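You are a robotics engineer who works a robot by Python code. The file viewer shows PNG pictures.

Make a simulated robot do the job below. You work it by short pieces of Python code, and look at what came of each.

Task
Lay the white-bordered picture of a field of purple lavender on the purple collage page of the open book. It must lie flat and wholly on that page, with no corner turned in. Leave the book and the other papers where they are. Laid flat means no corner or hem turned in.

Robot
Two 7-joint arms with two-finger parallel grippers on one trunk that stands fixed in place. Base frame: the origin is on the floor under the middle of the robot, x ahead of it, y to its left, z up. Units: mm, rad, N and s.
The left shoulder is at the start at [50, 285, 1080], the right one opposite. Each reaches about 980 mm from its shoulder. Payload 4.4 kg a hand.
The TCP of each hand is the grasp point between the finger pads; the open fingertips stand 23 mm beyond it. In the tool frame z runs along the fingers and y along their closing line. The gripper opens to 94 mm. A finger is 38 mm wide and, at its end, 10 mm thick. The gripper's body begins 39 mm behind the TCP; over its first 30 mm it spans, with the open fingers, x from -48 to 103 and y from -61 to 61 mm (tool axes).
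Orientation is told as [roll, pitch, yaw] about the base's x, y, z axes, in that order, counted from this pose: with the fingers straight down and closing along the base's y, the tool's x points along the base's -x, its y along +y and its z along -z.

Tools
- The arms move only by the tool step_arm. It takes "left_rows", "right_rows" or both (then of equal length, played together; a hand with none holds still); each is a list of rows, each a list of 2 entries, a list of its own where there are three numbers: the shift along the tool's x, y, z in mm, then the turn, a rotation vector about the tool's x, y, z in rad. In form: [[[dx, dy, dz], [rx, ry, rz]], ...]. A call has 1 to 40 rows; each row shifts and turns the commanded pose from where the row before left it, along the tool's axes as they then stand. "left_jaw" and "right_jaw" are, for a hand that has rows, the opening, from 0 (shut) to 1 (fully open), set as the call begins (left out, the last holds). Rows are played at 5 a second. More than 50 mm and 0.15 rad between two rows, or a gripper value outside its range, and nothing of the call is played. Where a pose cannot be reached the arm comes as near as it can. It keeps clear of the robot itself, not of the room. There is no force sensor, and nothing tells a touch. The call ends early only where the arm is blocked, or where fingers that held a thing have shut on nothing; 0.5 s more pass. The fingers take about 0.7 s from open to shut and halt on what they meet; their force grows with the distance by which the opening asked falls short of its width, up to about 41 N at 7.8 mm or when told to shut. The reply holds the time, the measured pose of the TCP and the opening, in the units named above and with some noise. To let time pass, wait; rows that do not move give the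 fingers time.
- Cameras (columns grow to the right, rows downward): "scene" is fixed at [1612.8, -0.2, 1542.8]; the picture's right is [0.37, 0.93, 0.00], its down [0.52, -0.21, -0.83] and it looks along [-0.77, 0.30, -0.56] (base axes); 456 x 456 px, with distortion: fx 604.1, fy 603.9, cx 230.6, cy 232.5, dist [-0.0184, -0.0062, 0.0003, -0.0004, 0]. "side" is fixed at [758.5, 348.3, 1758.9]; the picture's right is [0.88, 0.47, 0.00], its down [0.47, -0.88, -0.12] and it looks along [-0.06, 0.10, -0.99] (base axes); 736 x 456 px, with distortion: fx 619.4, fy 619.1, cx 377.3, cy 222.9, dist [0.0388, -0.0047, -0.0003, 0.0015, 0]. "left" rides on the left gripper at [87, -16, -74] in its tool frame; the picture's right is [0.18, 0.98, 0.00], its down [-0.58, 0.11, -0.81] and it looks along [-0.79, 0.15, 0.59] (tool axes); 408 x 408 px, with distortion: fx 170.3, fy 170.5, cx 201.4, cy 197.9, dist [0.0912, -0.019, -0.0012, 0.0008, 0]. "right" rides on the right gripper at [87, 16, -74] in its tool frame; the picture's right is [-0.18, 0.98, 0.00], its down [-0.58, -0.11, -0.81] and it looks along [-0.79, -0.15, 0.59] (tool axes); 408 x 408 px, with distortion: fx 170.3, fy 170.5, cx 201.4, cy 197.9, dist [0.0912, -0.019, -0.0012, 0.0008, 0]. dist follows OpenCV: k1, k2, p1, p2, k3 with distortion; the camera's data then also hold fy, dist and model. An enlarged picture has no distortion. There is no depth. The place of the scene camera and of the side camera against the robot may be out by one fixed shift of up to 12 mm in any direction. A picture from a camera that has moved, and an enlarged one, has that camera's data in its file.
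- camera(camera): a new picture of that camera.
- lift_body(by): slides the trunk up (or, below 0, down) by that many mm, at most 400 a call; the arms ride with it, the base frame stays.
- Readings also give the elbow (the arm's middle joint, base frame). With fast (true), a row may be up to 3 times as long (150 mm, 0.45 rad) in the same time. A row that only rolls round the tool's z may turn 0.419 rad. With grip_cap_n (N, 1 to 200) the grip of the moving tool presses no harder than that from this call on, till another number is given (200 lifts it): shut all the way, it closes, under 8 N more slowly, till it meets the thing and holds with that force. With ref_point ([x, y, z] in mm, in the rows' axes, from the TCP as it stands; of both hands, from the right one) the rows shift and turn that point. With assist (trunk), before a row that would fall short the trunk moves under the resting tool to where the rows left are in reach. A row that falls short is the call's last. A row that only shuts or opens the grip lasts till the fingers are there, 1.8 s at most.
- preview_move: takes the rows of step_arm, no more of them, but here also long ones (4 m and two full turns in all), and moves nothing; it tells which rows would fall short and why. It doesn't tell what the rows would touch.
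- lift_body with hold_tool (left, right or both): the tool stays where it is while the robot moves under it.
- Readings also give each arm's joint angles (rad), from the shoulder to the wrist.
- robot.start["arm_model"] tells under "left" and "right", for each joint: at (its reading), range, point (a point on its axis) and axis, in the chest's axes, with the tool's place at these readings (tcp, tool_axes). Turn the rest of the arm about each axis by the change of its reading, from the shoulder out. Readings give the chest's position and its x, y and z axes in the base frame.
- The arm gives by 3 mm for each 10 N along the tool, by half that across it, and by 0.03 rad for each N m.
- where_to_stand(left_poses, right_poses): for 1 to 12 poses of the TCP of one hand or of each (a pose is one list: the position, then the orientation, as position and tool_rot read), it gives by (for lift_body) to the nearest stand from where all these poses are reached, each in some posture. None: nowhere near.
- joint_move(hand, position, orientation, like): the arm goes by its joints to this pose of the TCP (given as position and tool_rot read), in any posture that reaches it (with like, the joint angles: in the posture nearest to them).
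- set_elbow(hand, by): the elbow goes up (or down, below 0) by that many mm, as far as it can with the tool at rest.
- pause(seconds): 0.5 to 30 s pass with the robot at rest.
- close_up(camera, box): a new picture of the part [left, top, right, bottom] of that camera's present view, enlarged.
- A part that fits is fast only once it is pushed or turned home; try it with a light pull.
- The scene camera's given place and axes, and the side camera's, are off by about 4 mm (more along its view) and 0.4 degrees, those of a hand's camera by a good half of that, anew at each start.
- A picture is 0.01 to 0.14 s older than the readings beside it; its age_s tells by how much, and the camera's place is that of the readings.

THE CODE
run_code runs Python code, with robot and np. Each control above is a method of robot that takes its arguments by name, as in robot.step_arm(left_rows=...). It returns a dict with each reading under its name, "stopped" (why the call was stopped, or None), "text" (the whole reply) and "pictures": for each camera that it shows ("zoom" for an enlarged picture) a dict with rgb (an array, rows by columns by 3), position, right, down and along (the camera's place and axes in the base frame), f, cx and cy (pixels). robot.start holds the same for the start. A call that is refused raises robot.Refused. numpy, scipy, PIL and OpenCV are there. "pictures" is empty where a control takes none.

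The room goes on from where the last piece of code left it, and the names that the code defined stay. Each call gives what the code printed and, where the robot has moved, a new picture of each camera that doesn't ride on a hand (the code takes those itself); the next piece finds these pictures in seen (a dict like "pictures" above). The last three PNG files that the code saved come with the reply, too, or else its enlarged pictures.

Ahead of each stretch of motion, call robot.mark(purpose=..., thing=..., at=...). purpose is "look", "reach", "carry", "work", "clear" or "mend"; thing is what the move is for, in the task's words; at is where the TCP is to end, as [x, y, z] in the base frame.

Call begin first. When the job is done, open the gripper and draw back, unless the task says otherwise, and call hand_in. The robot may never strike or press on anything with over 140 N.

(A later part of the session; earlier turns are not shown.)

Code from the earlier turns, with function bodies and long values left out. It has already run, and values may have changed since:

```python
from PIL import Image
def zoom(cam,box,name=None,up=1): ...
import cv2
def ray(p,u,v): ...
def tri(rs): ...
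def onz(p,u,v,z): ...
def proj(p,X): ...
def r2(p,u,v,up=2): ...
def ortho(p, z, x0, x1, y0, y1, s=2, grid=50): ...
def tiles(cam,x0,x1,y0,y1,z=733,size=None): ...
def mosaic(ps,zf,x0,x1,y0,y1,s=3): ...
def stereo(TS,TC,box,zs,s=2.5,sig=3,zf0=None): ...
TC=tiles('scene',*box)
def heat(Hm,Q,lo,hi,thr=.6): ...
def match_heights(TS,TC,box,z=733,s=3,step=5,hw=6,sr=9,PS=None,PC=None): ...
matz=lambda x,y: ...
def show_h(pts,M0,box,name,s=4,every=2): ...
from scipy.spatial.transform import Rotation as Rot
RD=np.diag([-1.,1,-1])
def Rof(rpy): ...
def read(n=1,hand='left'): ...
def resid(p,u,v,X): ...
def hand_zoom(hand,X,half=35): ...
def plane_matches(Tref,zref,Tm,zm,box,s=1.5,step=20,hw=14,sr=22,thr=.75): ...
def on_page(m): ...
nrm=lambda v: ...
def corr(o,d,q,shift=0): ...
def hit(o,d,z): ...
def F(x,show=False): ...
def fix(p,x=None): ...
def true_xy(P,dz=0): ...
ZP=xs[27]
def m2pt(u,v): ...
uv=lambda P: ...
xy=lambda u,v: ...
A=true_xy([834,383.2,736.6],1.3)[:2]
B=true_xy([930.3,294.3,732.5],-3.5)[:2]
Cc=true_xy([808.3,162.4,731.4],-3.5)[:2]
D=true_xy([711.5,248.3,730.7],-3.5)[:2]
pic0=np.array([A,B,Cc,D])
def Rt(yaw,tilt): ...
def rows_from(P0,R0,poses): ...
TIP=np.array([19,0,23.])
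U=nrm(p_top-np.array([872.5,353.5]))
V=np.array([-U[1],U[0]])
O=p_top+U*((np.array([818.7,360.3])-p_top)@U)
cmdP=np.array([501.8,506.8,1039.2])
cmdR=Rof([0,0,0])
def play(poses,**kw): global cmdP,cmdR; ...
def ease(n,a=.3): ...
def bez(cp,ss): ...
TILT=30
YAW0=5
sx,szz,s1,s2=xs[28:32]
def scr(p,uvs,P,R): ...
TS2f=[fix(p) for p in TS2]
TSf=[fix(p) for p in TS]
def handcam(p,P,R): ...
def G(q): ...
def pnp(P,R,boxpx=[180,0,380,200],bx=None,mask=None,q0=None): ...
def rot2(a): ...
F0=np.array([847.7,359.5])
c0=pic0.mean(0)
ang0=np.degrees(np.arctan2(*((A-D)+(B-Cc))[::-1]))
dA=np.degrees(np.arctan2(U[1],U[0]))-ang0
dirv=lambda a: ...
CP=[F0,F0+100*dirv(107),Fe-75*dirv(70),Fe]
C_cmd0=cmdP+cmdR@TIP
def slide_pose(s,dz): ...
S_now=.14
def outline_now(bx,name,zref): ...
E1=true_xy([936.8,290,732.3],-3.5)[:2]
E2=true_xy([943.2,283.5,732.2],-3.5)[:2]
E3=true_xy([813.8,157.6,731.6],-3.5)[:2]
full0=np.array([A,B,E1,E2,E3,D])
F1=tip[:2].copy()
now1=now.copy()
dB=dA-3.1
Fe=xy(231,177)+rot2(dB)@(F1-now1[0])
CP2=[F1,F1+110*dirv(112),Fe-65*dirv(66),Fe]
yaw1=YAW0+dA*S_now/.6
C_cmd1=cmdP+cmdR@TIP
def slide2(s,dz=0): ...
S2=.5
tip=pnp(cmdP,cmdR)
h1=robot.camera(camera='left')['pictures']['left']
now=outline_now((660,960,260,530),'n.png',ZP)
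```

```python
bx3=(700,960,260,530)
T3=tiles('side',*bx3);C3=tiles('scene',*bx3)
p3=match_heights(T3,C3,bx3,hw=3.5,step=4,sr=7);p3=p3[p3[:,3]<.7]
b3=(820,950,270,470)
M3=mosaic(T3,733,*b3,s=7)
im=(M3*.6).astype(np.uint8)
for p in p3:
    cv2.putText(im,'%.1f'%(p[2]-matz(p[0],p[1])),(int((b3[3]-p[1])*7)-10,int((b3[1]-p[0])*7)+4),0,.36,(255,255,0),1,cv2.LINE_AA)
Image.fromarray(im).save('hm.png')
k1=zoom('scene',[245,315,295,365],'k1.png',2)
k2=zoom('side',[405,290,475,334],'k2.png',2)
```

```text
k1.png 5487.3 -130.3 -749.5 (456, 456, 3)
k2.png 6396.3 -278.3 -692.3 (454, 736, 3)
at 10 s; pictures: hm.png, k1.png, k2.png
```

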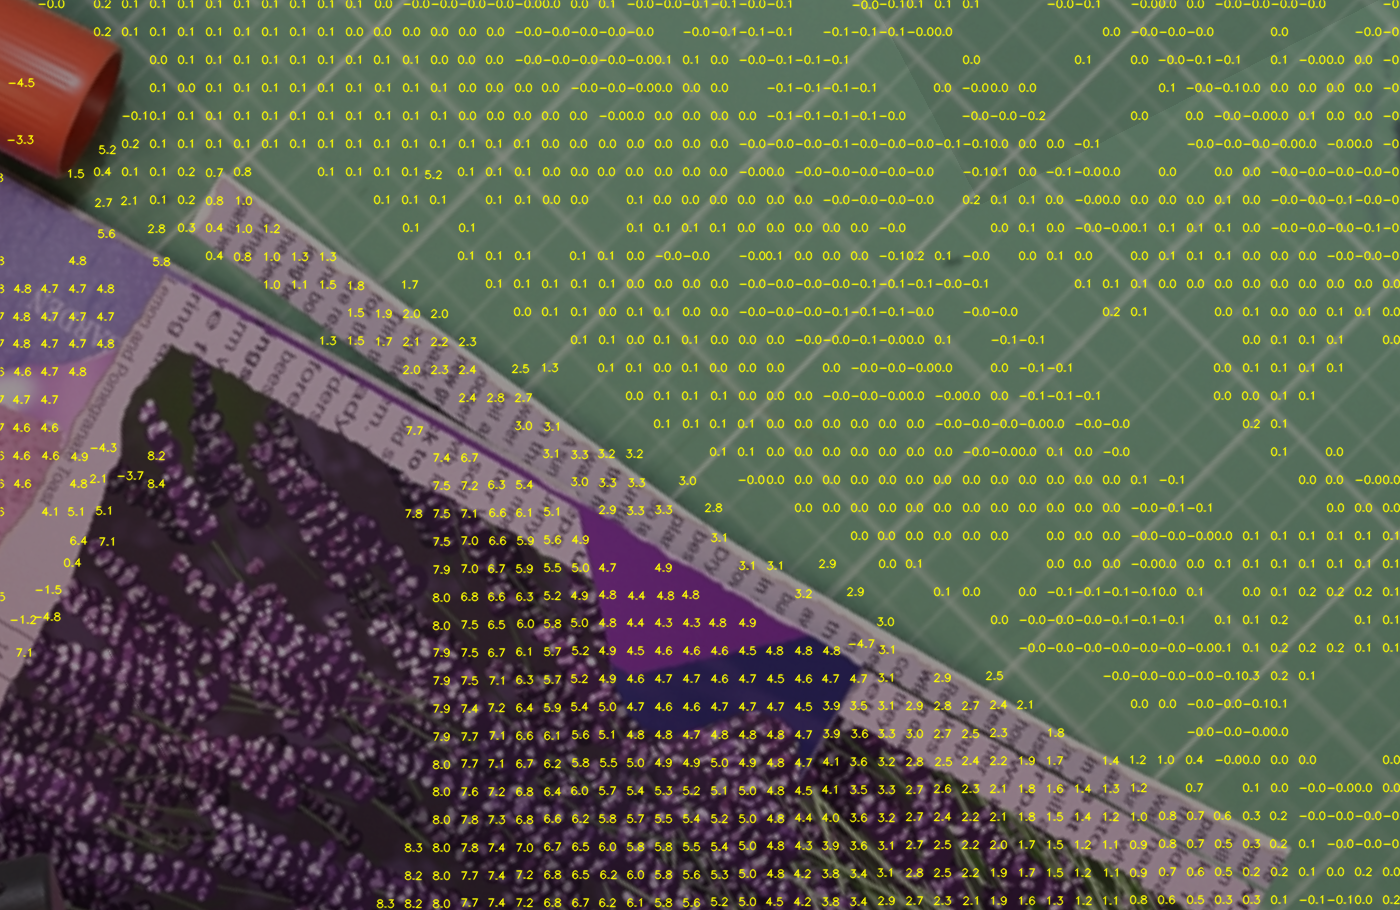

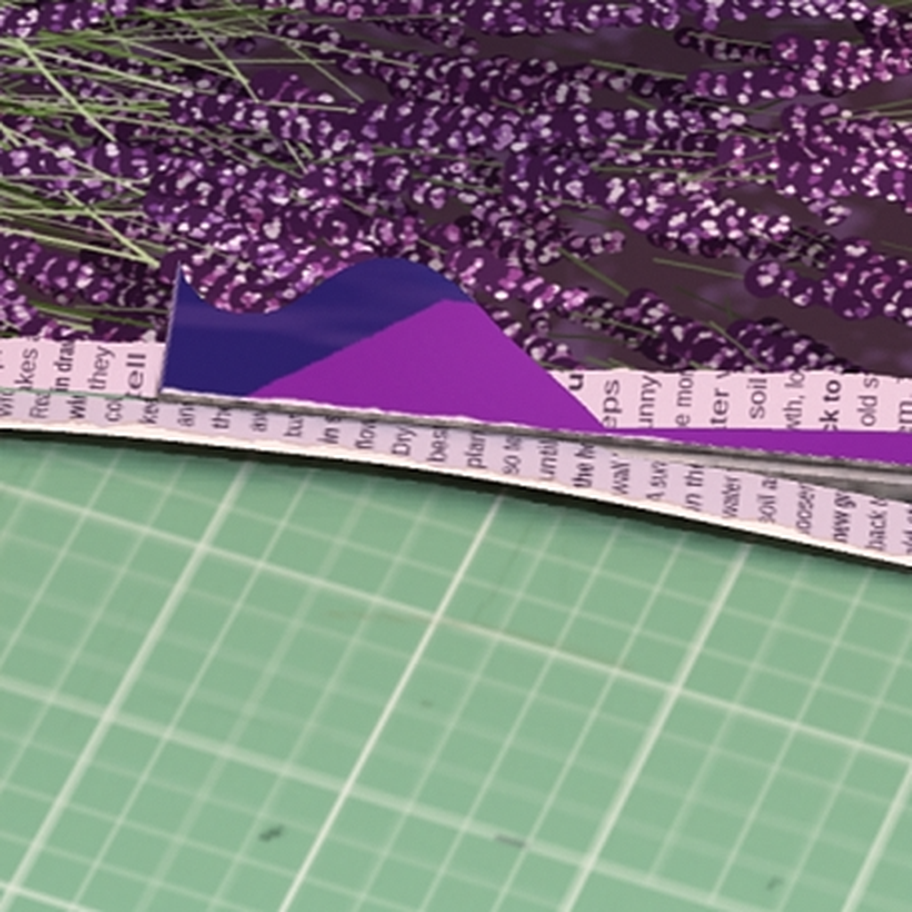

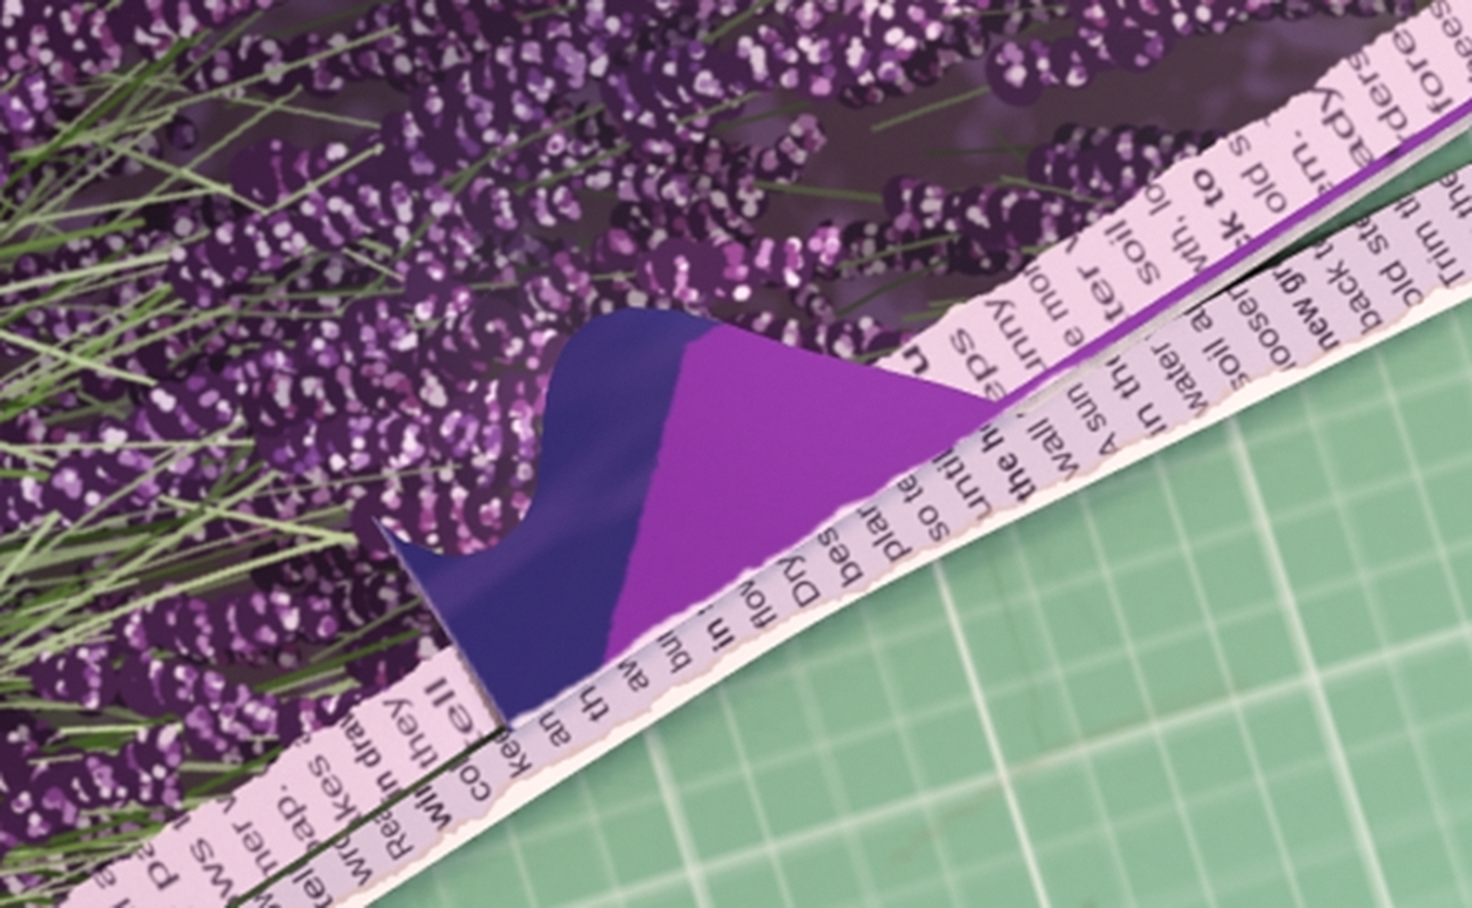

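```python
bx4=(560,1020,260,760)
T4=tiles('side',*bx4);C4=tiles('scene',*bx4)
p4=match_heights(T4,C4,bx4,z=736,hw=5,step=5,sr=14);p4=p4[p4[:,3]<.9]
M4=mosaic(T4,lambda X,Y:matz(X,Y)+3.8,*bx4,s=3)
show_h(p4,M4,bx4,'hm2.png',s=3,every=2)
hz4=zoom('left',[155,100,245,190],'hz.png',2)
hz5=zoom('left',[0,90,150,200],'hz5.png',2)
def rigid(poly,Tn,z,bx=(560,1020,260,760),Tref=None):
    Mref=mosaic(Tref or TS2f,z,*bx,s=3);M=mosaic([fix(p) for p in Tn],z,*bx,s=3)
    poly=np.array(poly);msk=np.zeros(Mref.shape[:2],np.uint8);cv2.fillPoly(msk,[np.stack([(bx[3]-poly[:,1])*3,(bx[1]-poly[:,0])*3],1).astype(np.int32)],255)
    k0,d0=cv2.SIFT_create(5000).detectAndCompute(cv2.cvtColor(Mref,cv2.COLOR_RGB2GRAY),msk);k1,d1=cv2.SIFT_create().detectAndCompute(cv2.cvtColor(M,cv2.COLOR_RGB2GRAY),None)
    ms=[m_ for m_,n_ in cv2.BFMatcher().knnMatch(d0,d1,2) if m_.distance<.7*n_.distance]
    W=lambda k:[bx[1]-(k.pt[1]+.5)/3,bx[3]-(k.pt[0]+.5)/3]
    Af,inl=cv2.estimateAffinePartial2D(np.array([W(k0[m_.queryIdx]) for m_ in ms]),np.array([W(k1[m_.trainIdx]) for m_ in ms]),ransacReprojThreshold=.7)
    print('n',inl.sum(),'turn',round(np.degrees(np.arctan2(Af[1,0],Af[0,0])),2),'shift',(poly@Af[:,:2].T+Af[:,2]-poly).round(1).tolist())
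    return Af
O0,U0,V0=O.copy(),U.copy(),V.copy()
pagepoly=np.array([xy(0,0),xy(284,0),xy(284,200),xy(0,200)])
pilepoly=np.array([[630,560],[705,560],[730,730],[630,730]])
Ab=rigid(pagepoly,T4,ZP);Ap=rigid(pilepoly,T4,ZP)
```

```text
hz.png 777.4 210.3 438.7 (408, 408, 3)
hz5.png 507.2 555.6 355.1 (408, 408, 3)
n 429 turn 0.96 shift [[1.4, 10.9], [-2.7, 13.4], [-4.5, 10.5], [-0.4, 8.0]]
n 230 turn 0.72 shift [[-0.8, 5.4], [-0.8, 6.3], [-2.9, 6.7], [-2.9, 5.4]]
at 10 s; pictures: hm2.png, hz.png, hz5.png
```

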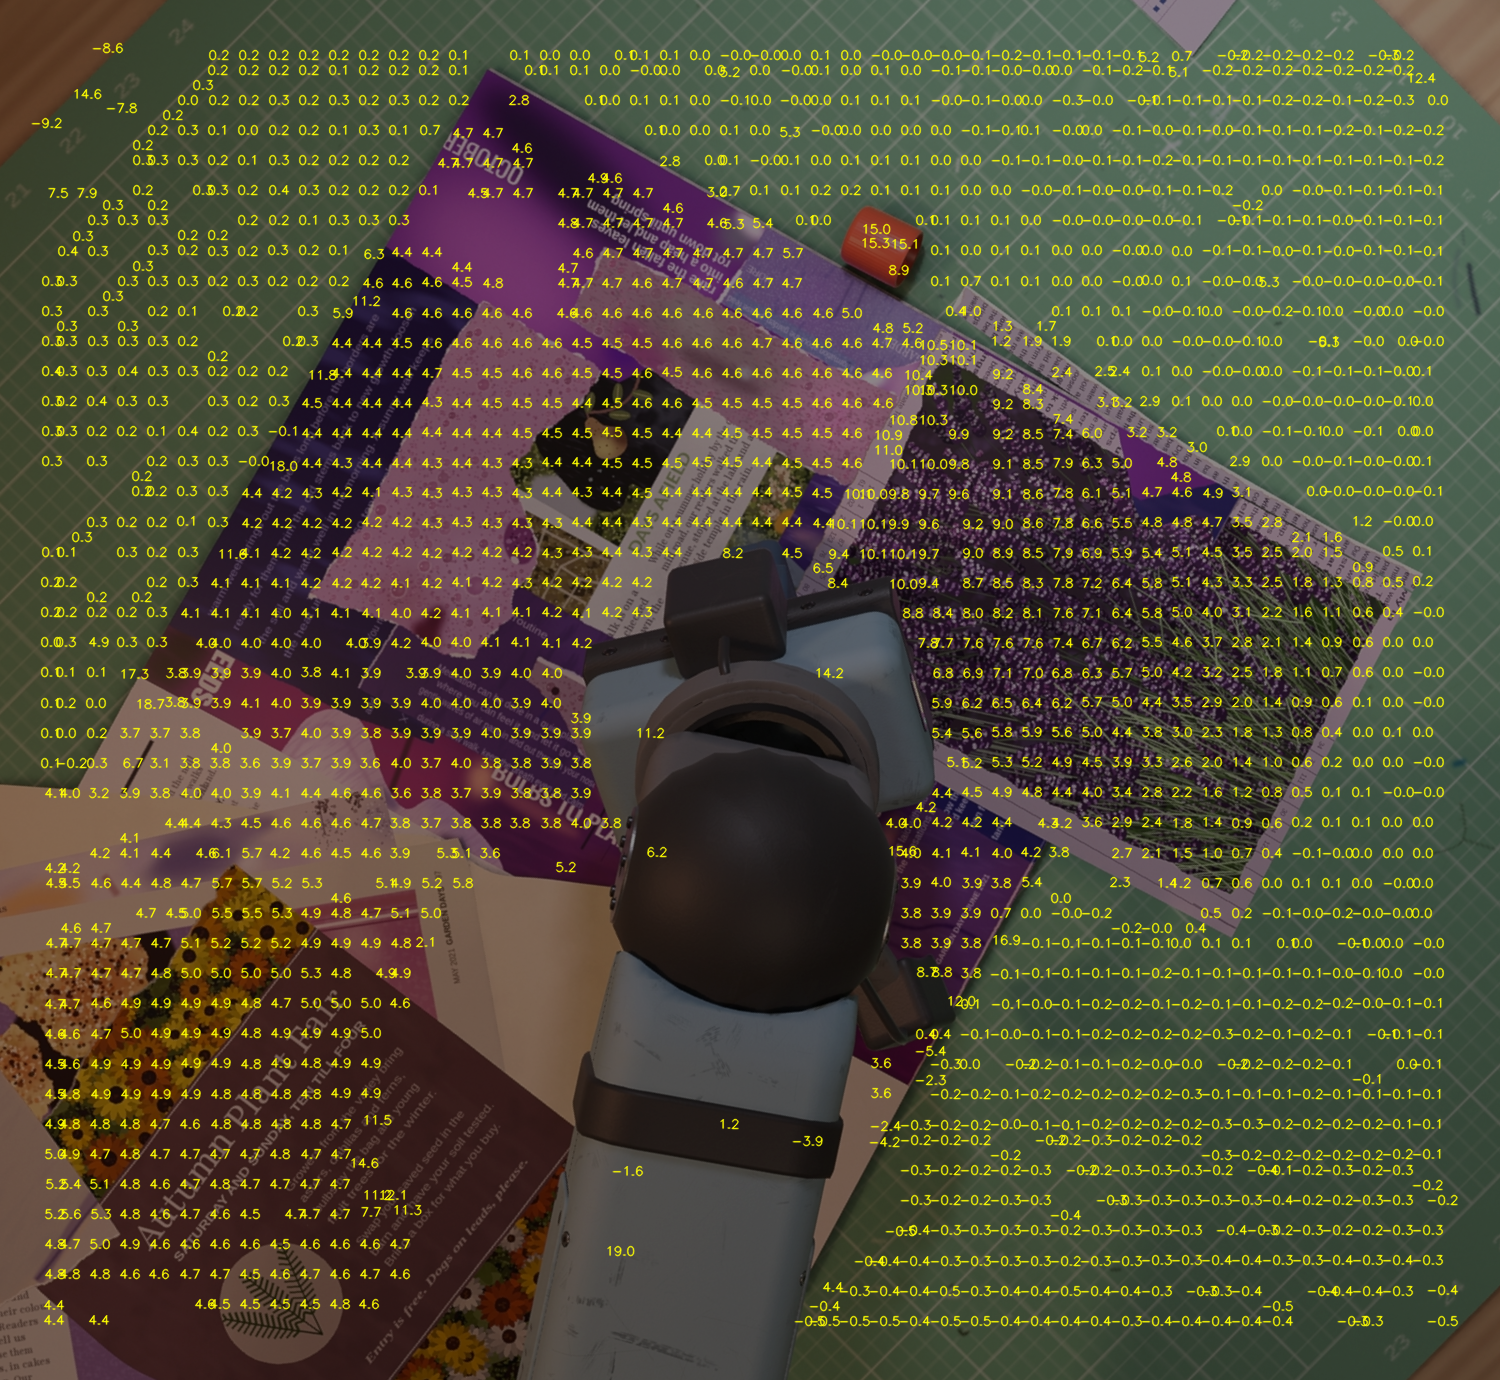

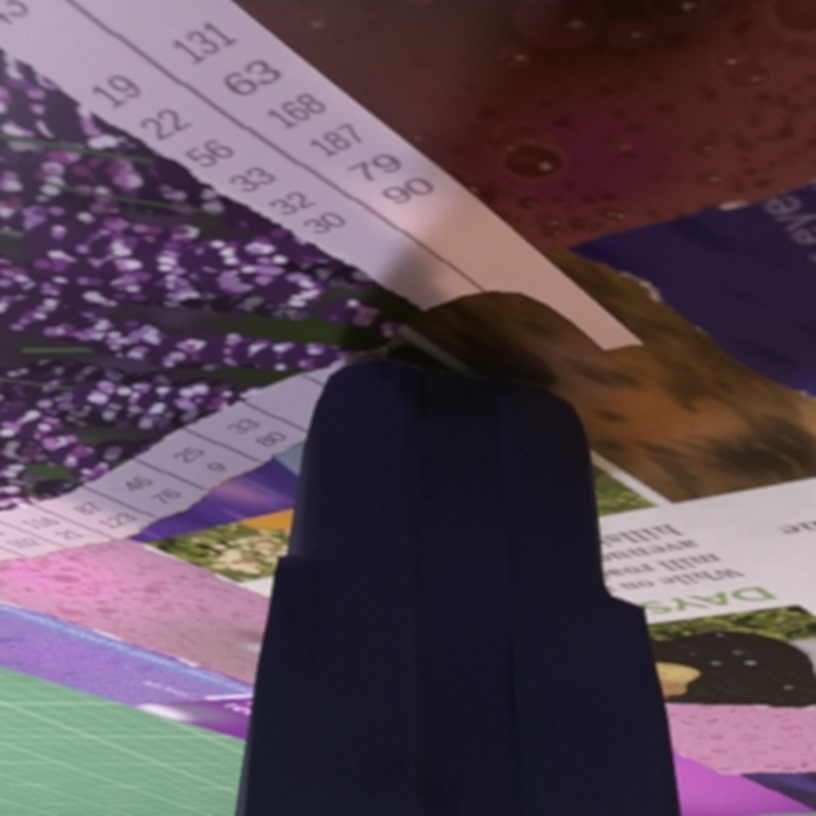

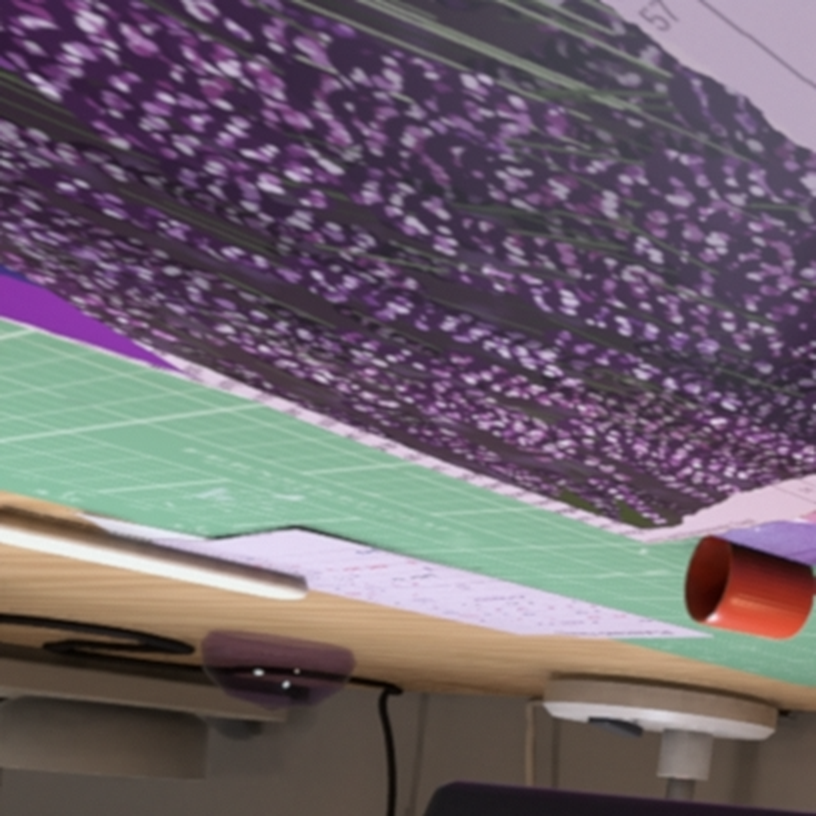

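```python
def setbook(Af):
    global O,U,V
    O=Af[:,:2]@O0+Af[:,2];U=nrm(Af[:,:2]@U0);V=np.array([-U[1],U[0]])
setbook(Ab)
yaw=yaw1+dB*S2/.9
def contact_move(d,dyaw,n,a=.4):
    global yaw
    C_=cmdP+cmdR@TIP;ps=[]
    for s in ease(n,a):
        R=Rt(yaw+dyaw*s,TILT);ps.append((C_+np.array(d)*s-R@TIP,R))
    yaw+=dyaw
    return ps
ps=contact_move([4.5,-14,0],-2,5)
robot.mark(purpose='mend',thing='white-bordered picture of purple lavender',at=ps[-1][0].tolist())
r=play(ps)
def survey(b3=(810,950,270,490),hs=6.5):
    global Ab,now,p3,T4
    T4=tiles('side',*bx4);Ab=rigid(pagepoly,T4,ZP);setbook(Ab)
    now=outline_now((660,980,240,660),'n.png',ZP)
    e=(b3[0]-20,b3[1]+20,b3[2]-20,b3[3]+20)
    T3=tiles('side',*e);C3=tiles('scene',*e)
    p3=match_heights(T3,C3,e,z=735,hw=3.5,step=4,sr=10);p3=p3[p3[:,3]<.7]
    im=(mosaic(T3,734,*b3,s=hs)*.6).astype(np.uint8)
    for p in p3:
        cv2.putText(im,'%.1f'%(p[2]-matz(p[0],p[1])),(int((b3[3]-p[1])*hs)-10,int((b3[1]-p[0])*hs)+4),0,.36,(255,255,0),1,cv2.LINE_AA)
    Image.fromarray(im).save('hm.png')
survey()
hz4=zoom('left',[155,100,245,190],'hz.png',2)
k1=zoom('scene',[215,270,345,400],'k1.png',2)
```

```text
t: 11.8
left_position: [820.1, 484.6, 786.1]
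left_tool_rot: [0.003, -0.525, 0.189]
left_width: 0.1
left_joint angles: [1.07, 0.696, -0.984, 1.035, 0.89, -1.107, 0.469]
left_elbow: [349.0, 542.6, 927.9]
right_position: [584.1, 83.0, 1002.5]
right_tool_rot: [0.001, -0.003, 0.001]
right_width: 94.3
right_joint angles: [1.639, 0.077, -1.456, 1.396, -1.524, 1.702, -1.813]
right_elbow: [471.6, -295.8, 1112.3]
left joints allow a turn about the tool's z of: [3.491, -3.491]
trunk travel left (down, up): [-160.0, 404.0]
chest position: [-0.7, 0.6, 1079.9]
chest axes: [[1.0, 0.0, 0.0012], [0.0, 1.0, 0.0005], [-0.0012, -0.0005, 1.0]]
stopped None cmd [820.97 485.26 783.7 ] err [-0.87 -0.66  2.4 ]
n 444 turn 0.96 shift [[1.4, 10.9], [-2.7, 13.3], [-4.4, 10.5], [-0.4, 8.0]]
n 1291 turn 12.100528220091604 scale 1.023857742297656
[[111.7, 126.9], [108.8, -5.8], [109.9, -13.6], [109.2, -22.7], [-72.9, -8.8], [-72.4, 129.5]]
hz.png 777.4 210.3 438.7 (408, 408, 3)
k1.png 2112.7 54.7 -131.4 (456, 456, 3)
at 12 s; pictures: scene, side, hm.png, hz.png, k1.png
```

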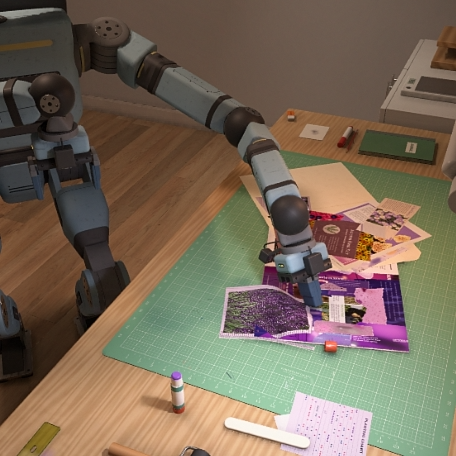

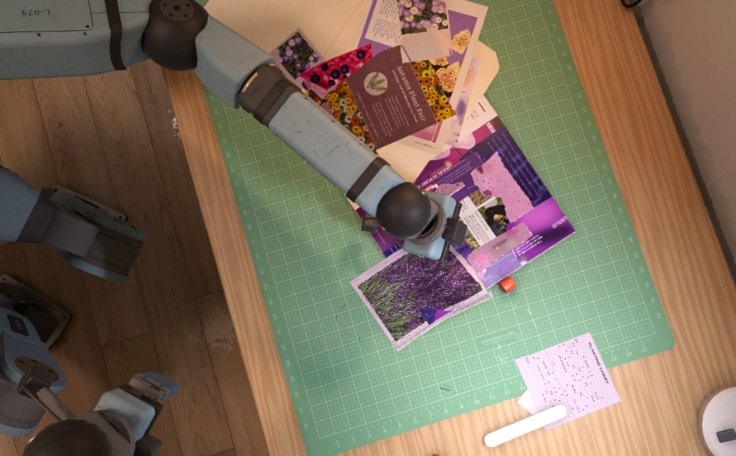

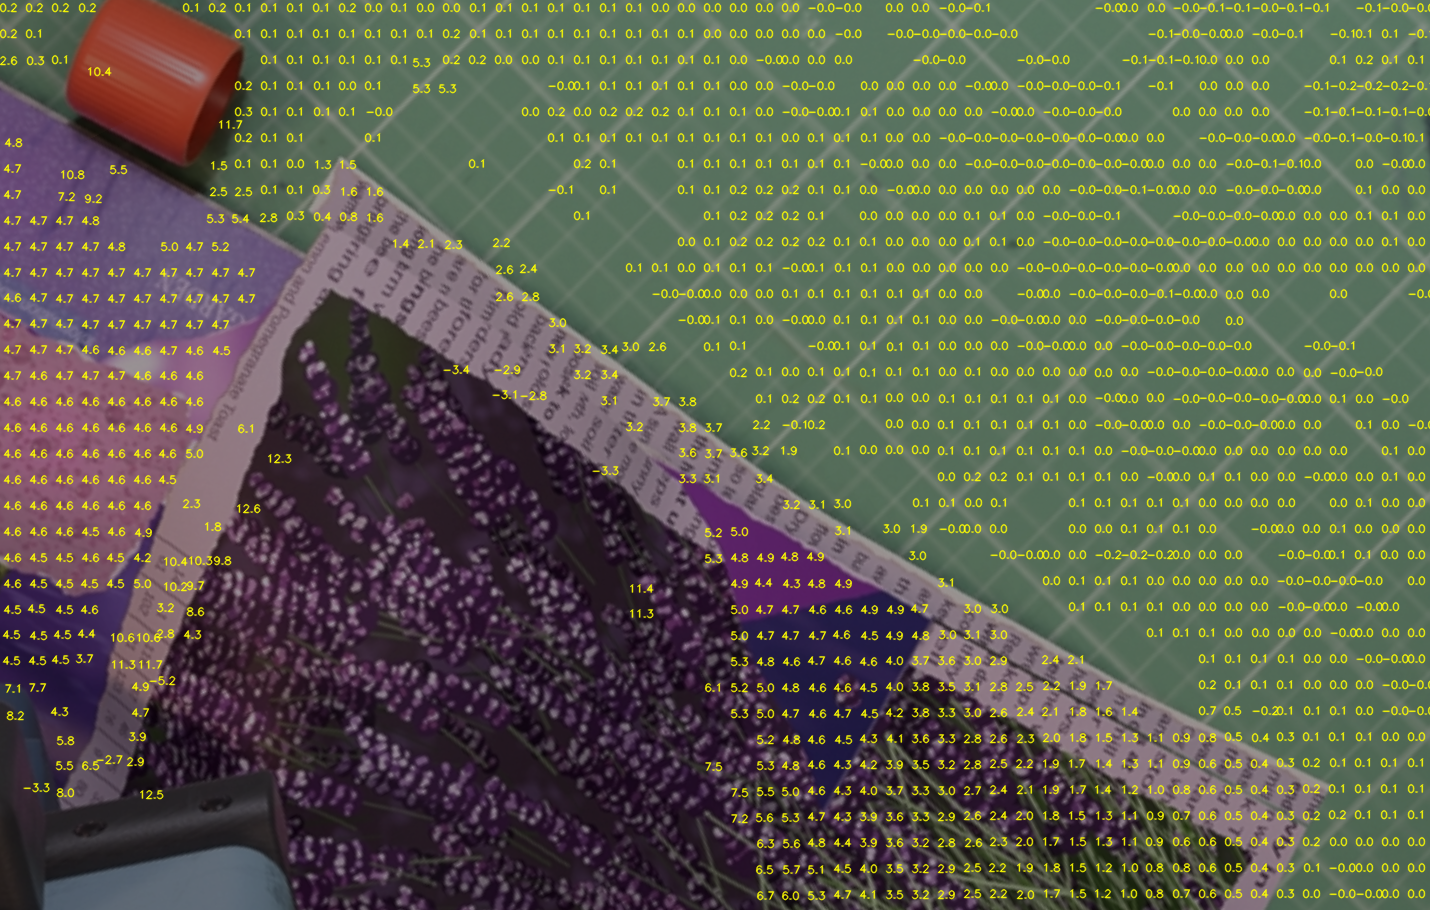

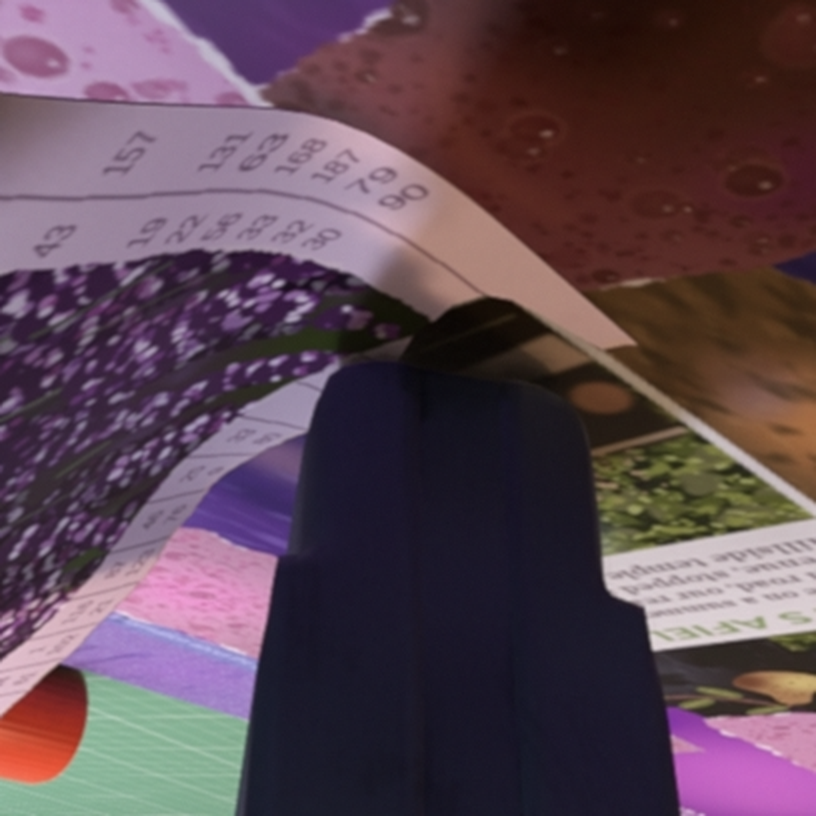

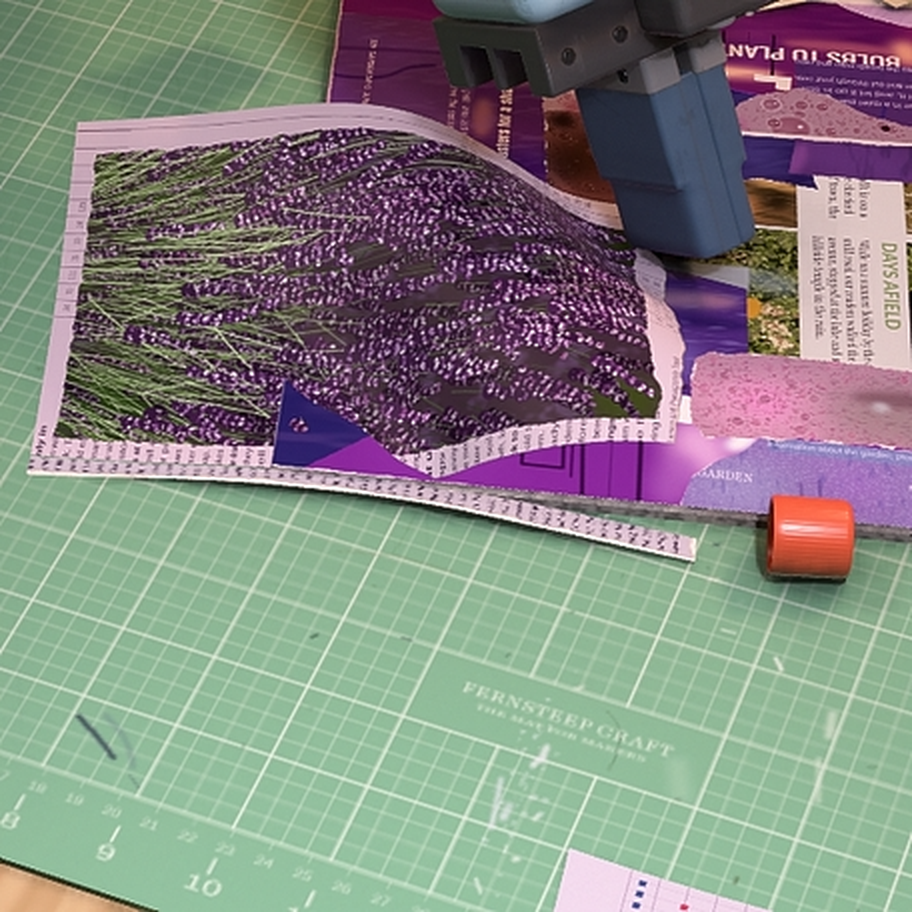

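```python
yawP=np.degrees(np.arctan2(U[1],U[0]));print(O,yawP)
C_=cmdP+cmdR@TIP
Cn=np.r_[xy(-21,58)-[.9,-.4],ZP+6]
ss=ease(11,.3)
Cs=bez([C_,C_+[0,0,60],Cn+[0,0,45],Cn],ss)
ps=[]
for c_,s in zip(Cs,ss):
    t=np.clip((s-.06)/.9,0,1);R=Rt(yaw+(yawP-yaw)*t,TILT);ps.append((c_-R@TIP,R))
rows=rows_from(cmdP,cmdR,ps);print([round(np.linalg.norm(r_[1]),3) for r_ in rows],Cs)
pv=robot.preview_move(left_rows=rows)['text'];print(pv)
```

```text
[862.95 345.88] 60.43717775965144
[np.float64(0.0), np.float64(0.041), np.float64(0.103), np.float64(0.111), np.float64(0.112), np.float64(0.112), np.float64(0.112), np.float64(0.111), np.float64(0.103), np.float64(0.06), np.float64(0.0)] [[816.08 484.06 758.82]
 [815.66 480.48 770.82]
 [814.31 468.91 784.11]
 [812.32 451.77 792.73]
 [810.13 432.97 796.76]
 [807.89 413.74 797.27]
 [805.67 394.7  794.55]
 [803.57 376.6  788.12]
 [801.93 362.56 777.48]
 [801.29 357.07 766.35]
 [801.24 356.63 761.88]]
every row is in reach
at 12 s; pictures: scene, side
```

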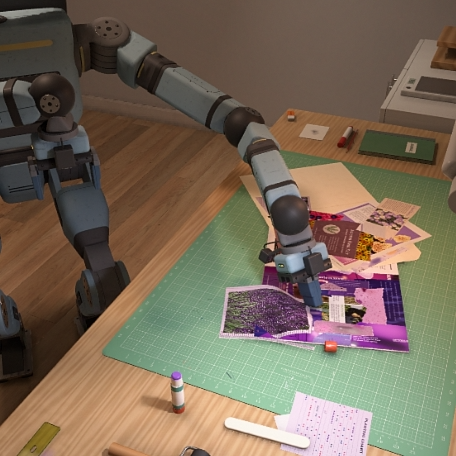

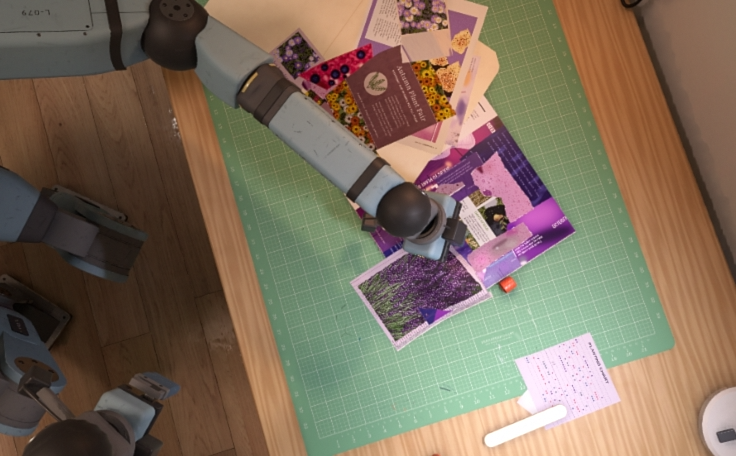

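```python
robot.mark(purpose='mend',thing='white-bordered picture of purple lavender',at=(ps[-1][0]-[0,0,11]).tolist())
r=play(ps[:3])
ps_rest=ps[3:]
survey()
hz4=zoom('left',[100,20,300,220],'hz.png',2)
k1=zoom('scene',[215,270,345,400],'k1.png',2)
```

```text
t: 13.3
left_position: [818.4, 470.8, 813.8]
left_tool_rot: [-0.001, -0.527, 0.333]
left_width: 0.1
left_joint angles: [1.108, 0.696, -1.011, 1.098, 0.827, -1.197, 0.675]
left_elbow: [352.5, 542.8, 939.5]
right_position: [584.2, 83.0, 1002.1]
right_tool_rot: [0.001, -0.001, 0.001]
right_width: 94.3
right_joint angles: [1.639, 0.077, -1.454, 1.396, -1.524, 1.702, -1.813]
right_elbow: [471.6, -295.8, 1112.3]
left joints allow a turn about the tool's z of: [3.84, -3.316]
trunk travel left (down, up): [-160.0, 404.0]
chest position: [0.2, 0.4, 1079.1]
chest axes: [[1.0, -0.0001, 0.0001], [0.0001, 1.0, 0.0], [-0.0001, 0.0, 1.0]]
stopped None cmd [818.99 470.53 813.53] err [-0.59  0.27  0.27]
n 503 turn 0.95 shift [[1.3, 10.9], [-2.7, 13.3], [-4.4, 10.4], [-0.4, 8.0]]
n 3289 turn 15.792586893752707 scale 0.9999927442838146
[[105.0, 133.6], [110.5, 4.1], [112.0, -3.4], [112.0, -12.4], [-66.4, -10.2], [-74.6, 124.6]]
hz.png 357.2 206.8 354.6 (408, 408, 3)
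k1.png 2112.7 54.7 -131.4 (456, 456, 3)
at 13 s; pictures: scene, side, hm.png, hz.png, k1.png
```

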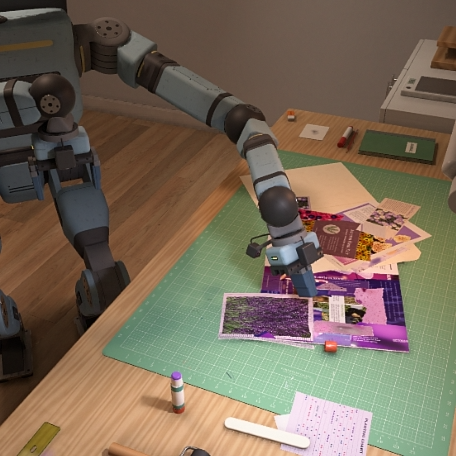

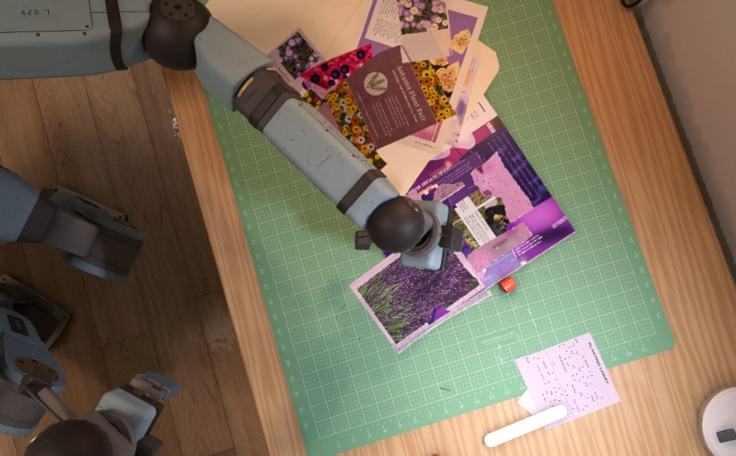

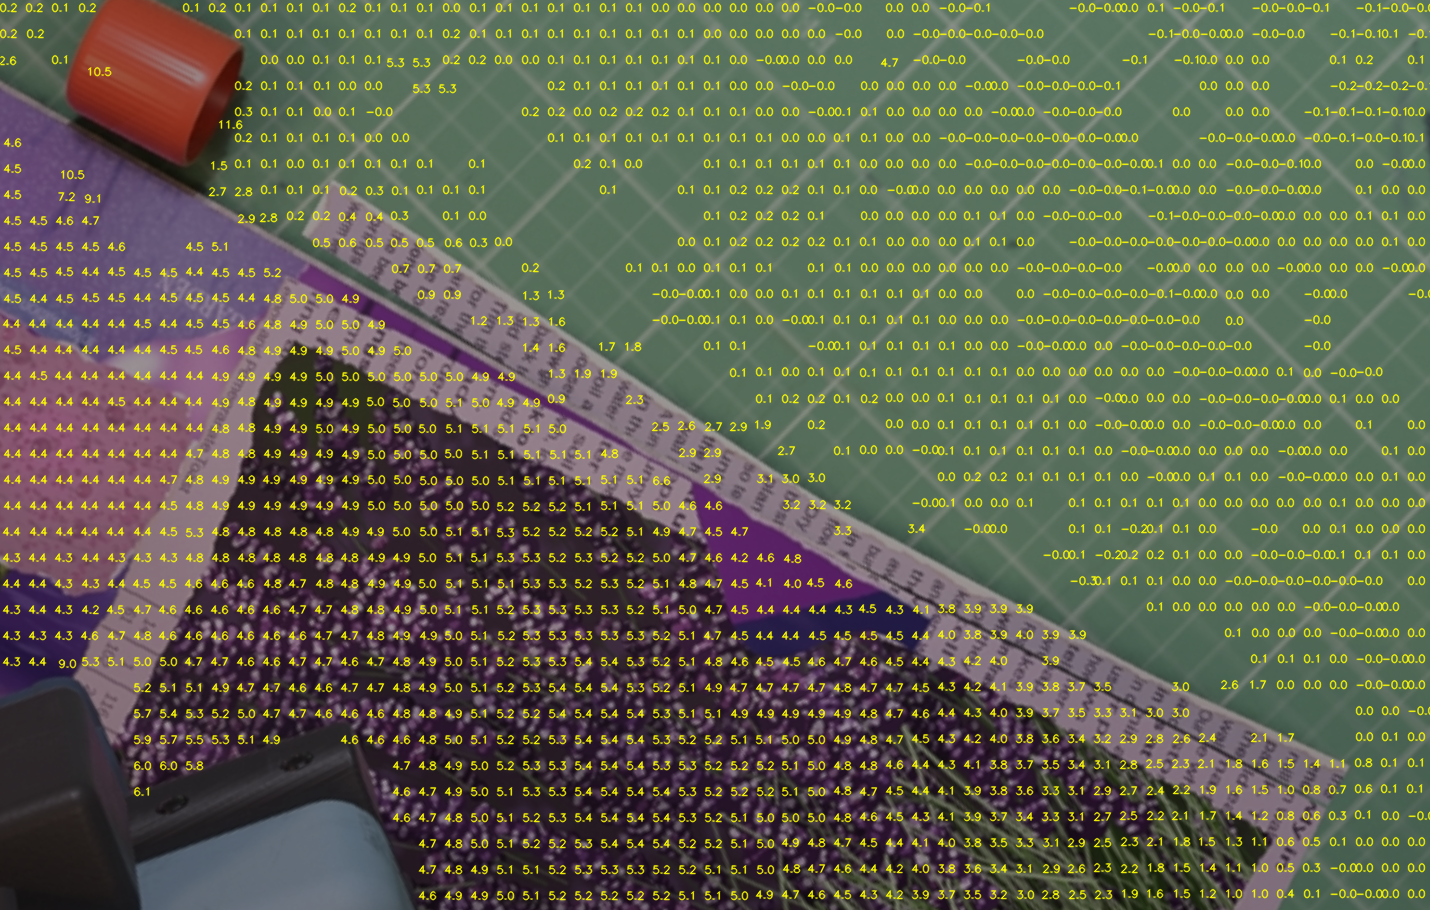

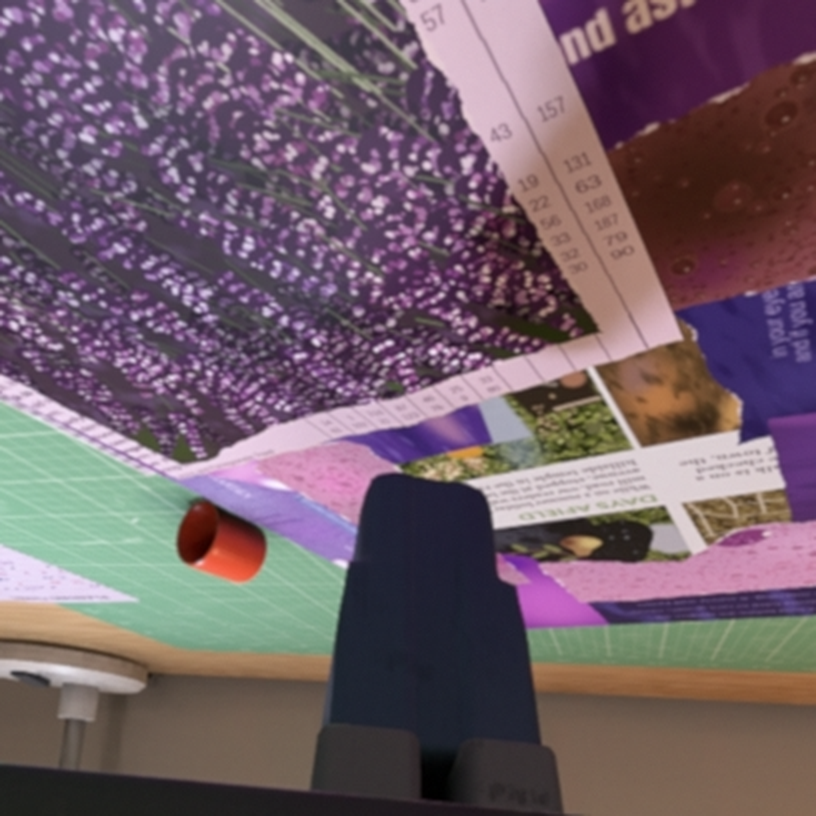

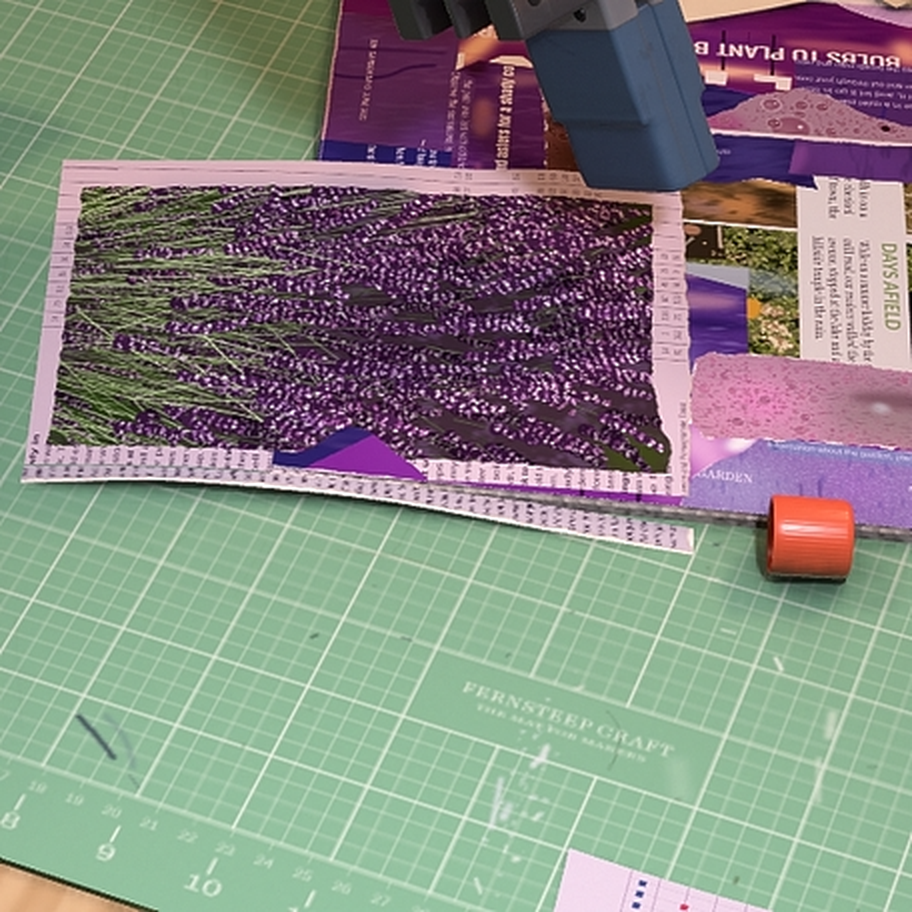

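```python
C_=cmdP+cmdR@TIP
yaw=np.degrees(Rot.from_matrix(cmdR@RD).as_euler('xyz')[2]);print(yaw)
Cn=np.r_[xy(-21,54)-[.9,-.4],ZP+5]
ss=ease(9,.3)
Cs=bez([C_,C_+[-3,-30,14],Cn+[0,0,35],Cn],ss)
ps=[]
for c_,s in zip(Cs,ss):
    R=Rt(yaw+(yawP+2.5-yaw)*s,TILT);ps.append((c_-R@TIP,R))
yaw=yawP+2.5
robot.mark(purpose='mend',thing='white-bordered picture of purple lavender',at=(ps[-1][0]-[0,0,10]).tolist())
r=play(ps,left_jaw=70/94)
h1=robot.camera(camera='left')['pictures']['left']
Image.fromarray(h1['rgb'][:230]).resize((1224,690),Image.LANCZOS).save('h.png')
k1=zoom('scene',[205,240,325,360],'k1.png',2)
Cc_=cmdP+cmdR@TIP
print('expected',(proj(fix(k1),[cmdP+cmdR@np.array([-sx,y,szz]) for y in(-s1,-s2,s2,s1)])+.5)*2-.5)
```

```text
19.183699742143528
t: 15.6
left_position: [806.4, 358.9, 791.4]
left_tool_rot: [-0.001, -0.523, 1.099]
left_width: 69.5
left_joint angles: [1.122, 0.44, -1.042, 1.023, 0.536, -1.604, 1.538]
left_elbow: [398.2, 447.8, 923.2]
right_position: [584.2, 82.8, 1002.0]
right_tool_rot: [0.001, -0.001, 0.001]
right_width: 94.3
right_joint angles: [1.639, 0.077, -1.456, 1.398, -1.525, 1.702, -1.813]
right_elbow: [469.2, -295.8, 1112.9]
left joints allow a turn about the tool's z of: [4.712, -2.094]
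trunk travel left (down, up): [-160.0, 404.0]
chest position: [-0.3, -0.3, 1081.8]
chest axes: [[1.0, -0.0001, 0.0001], [0.0001, 1.0, 0.0], [-0.0001, 0.0, 1.0]]
stopped None cmd [806.95 359.06 790.3 ] err [-0.55 -0.16  1.1 ]
k1.png 2293.3 97.0 -28.7 (456, 456, 3)
expected [[319.63 410.95]
 [324.81 364.23]
 [337.01 254.22]
 [341.75 211.5 ]]
at 16 s; pictures: scene, side, h.png, k1.png
```

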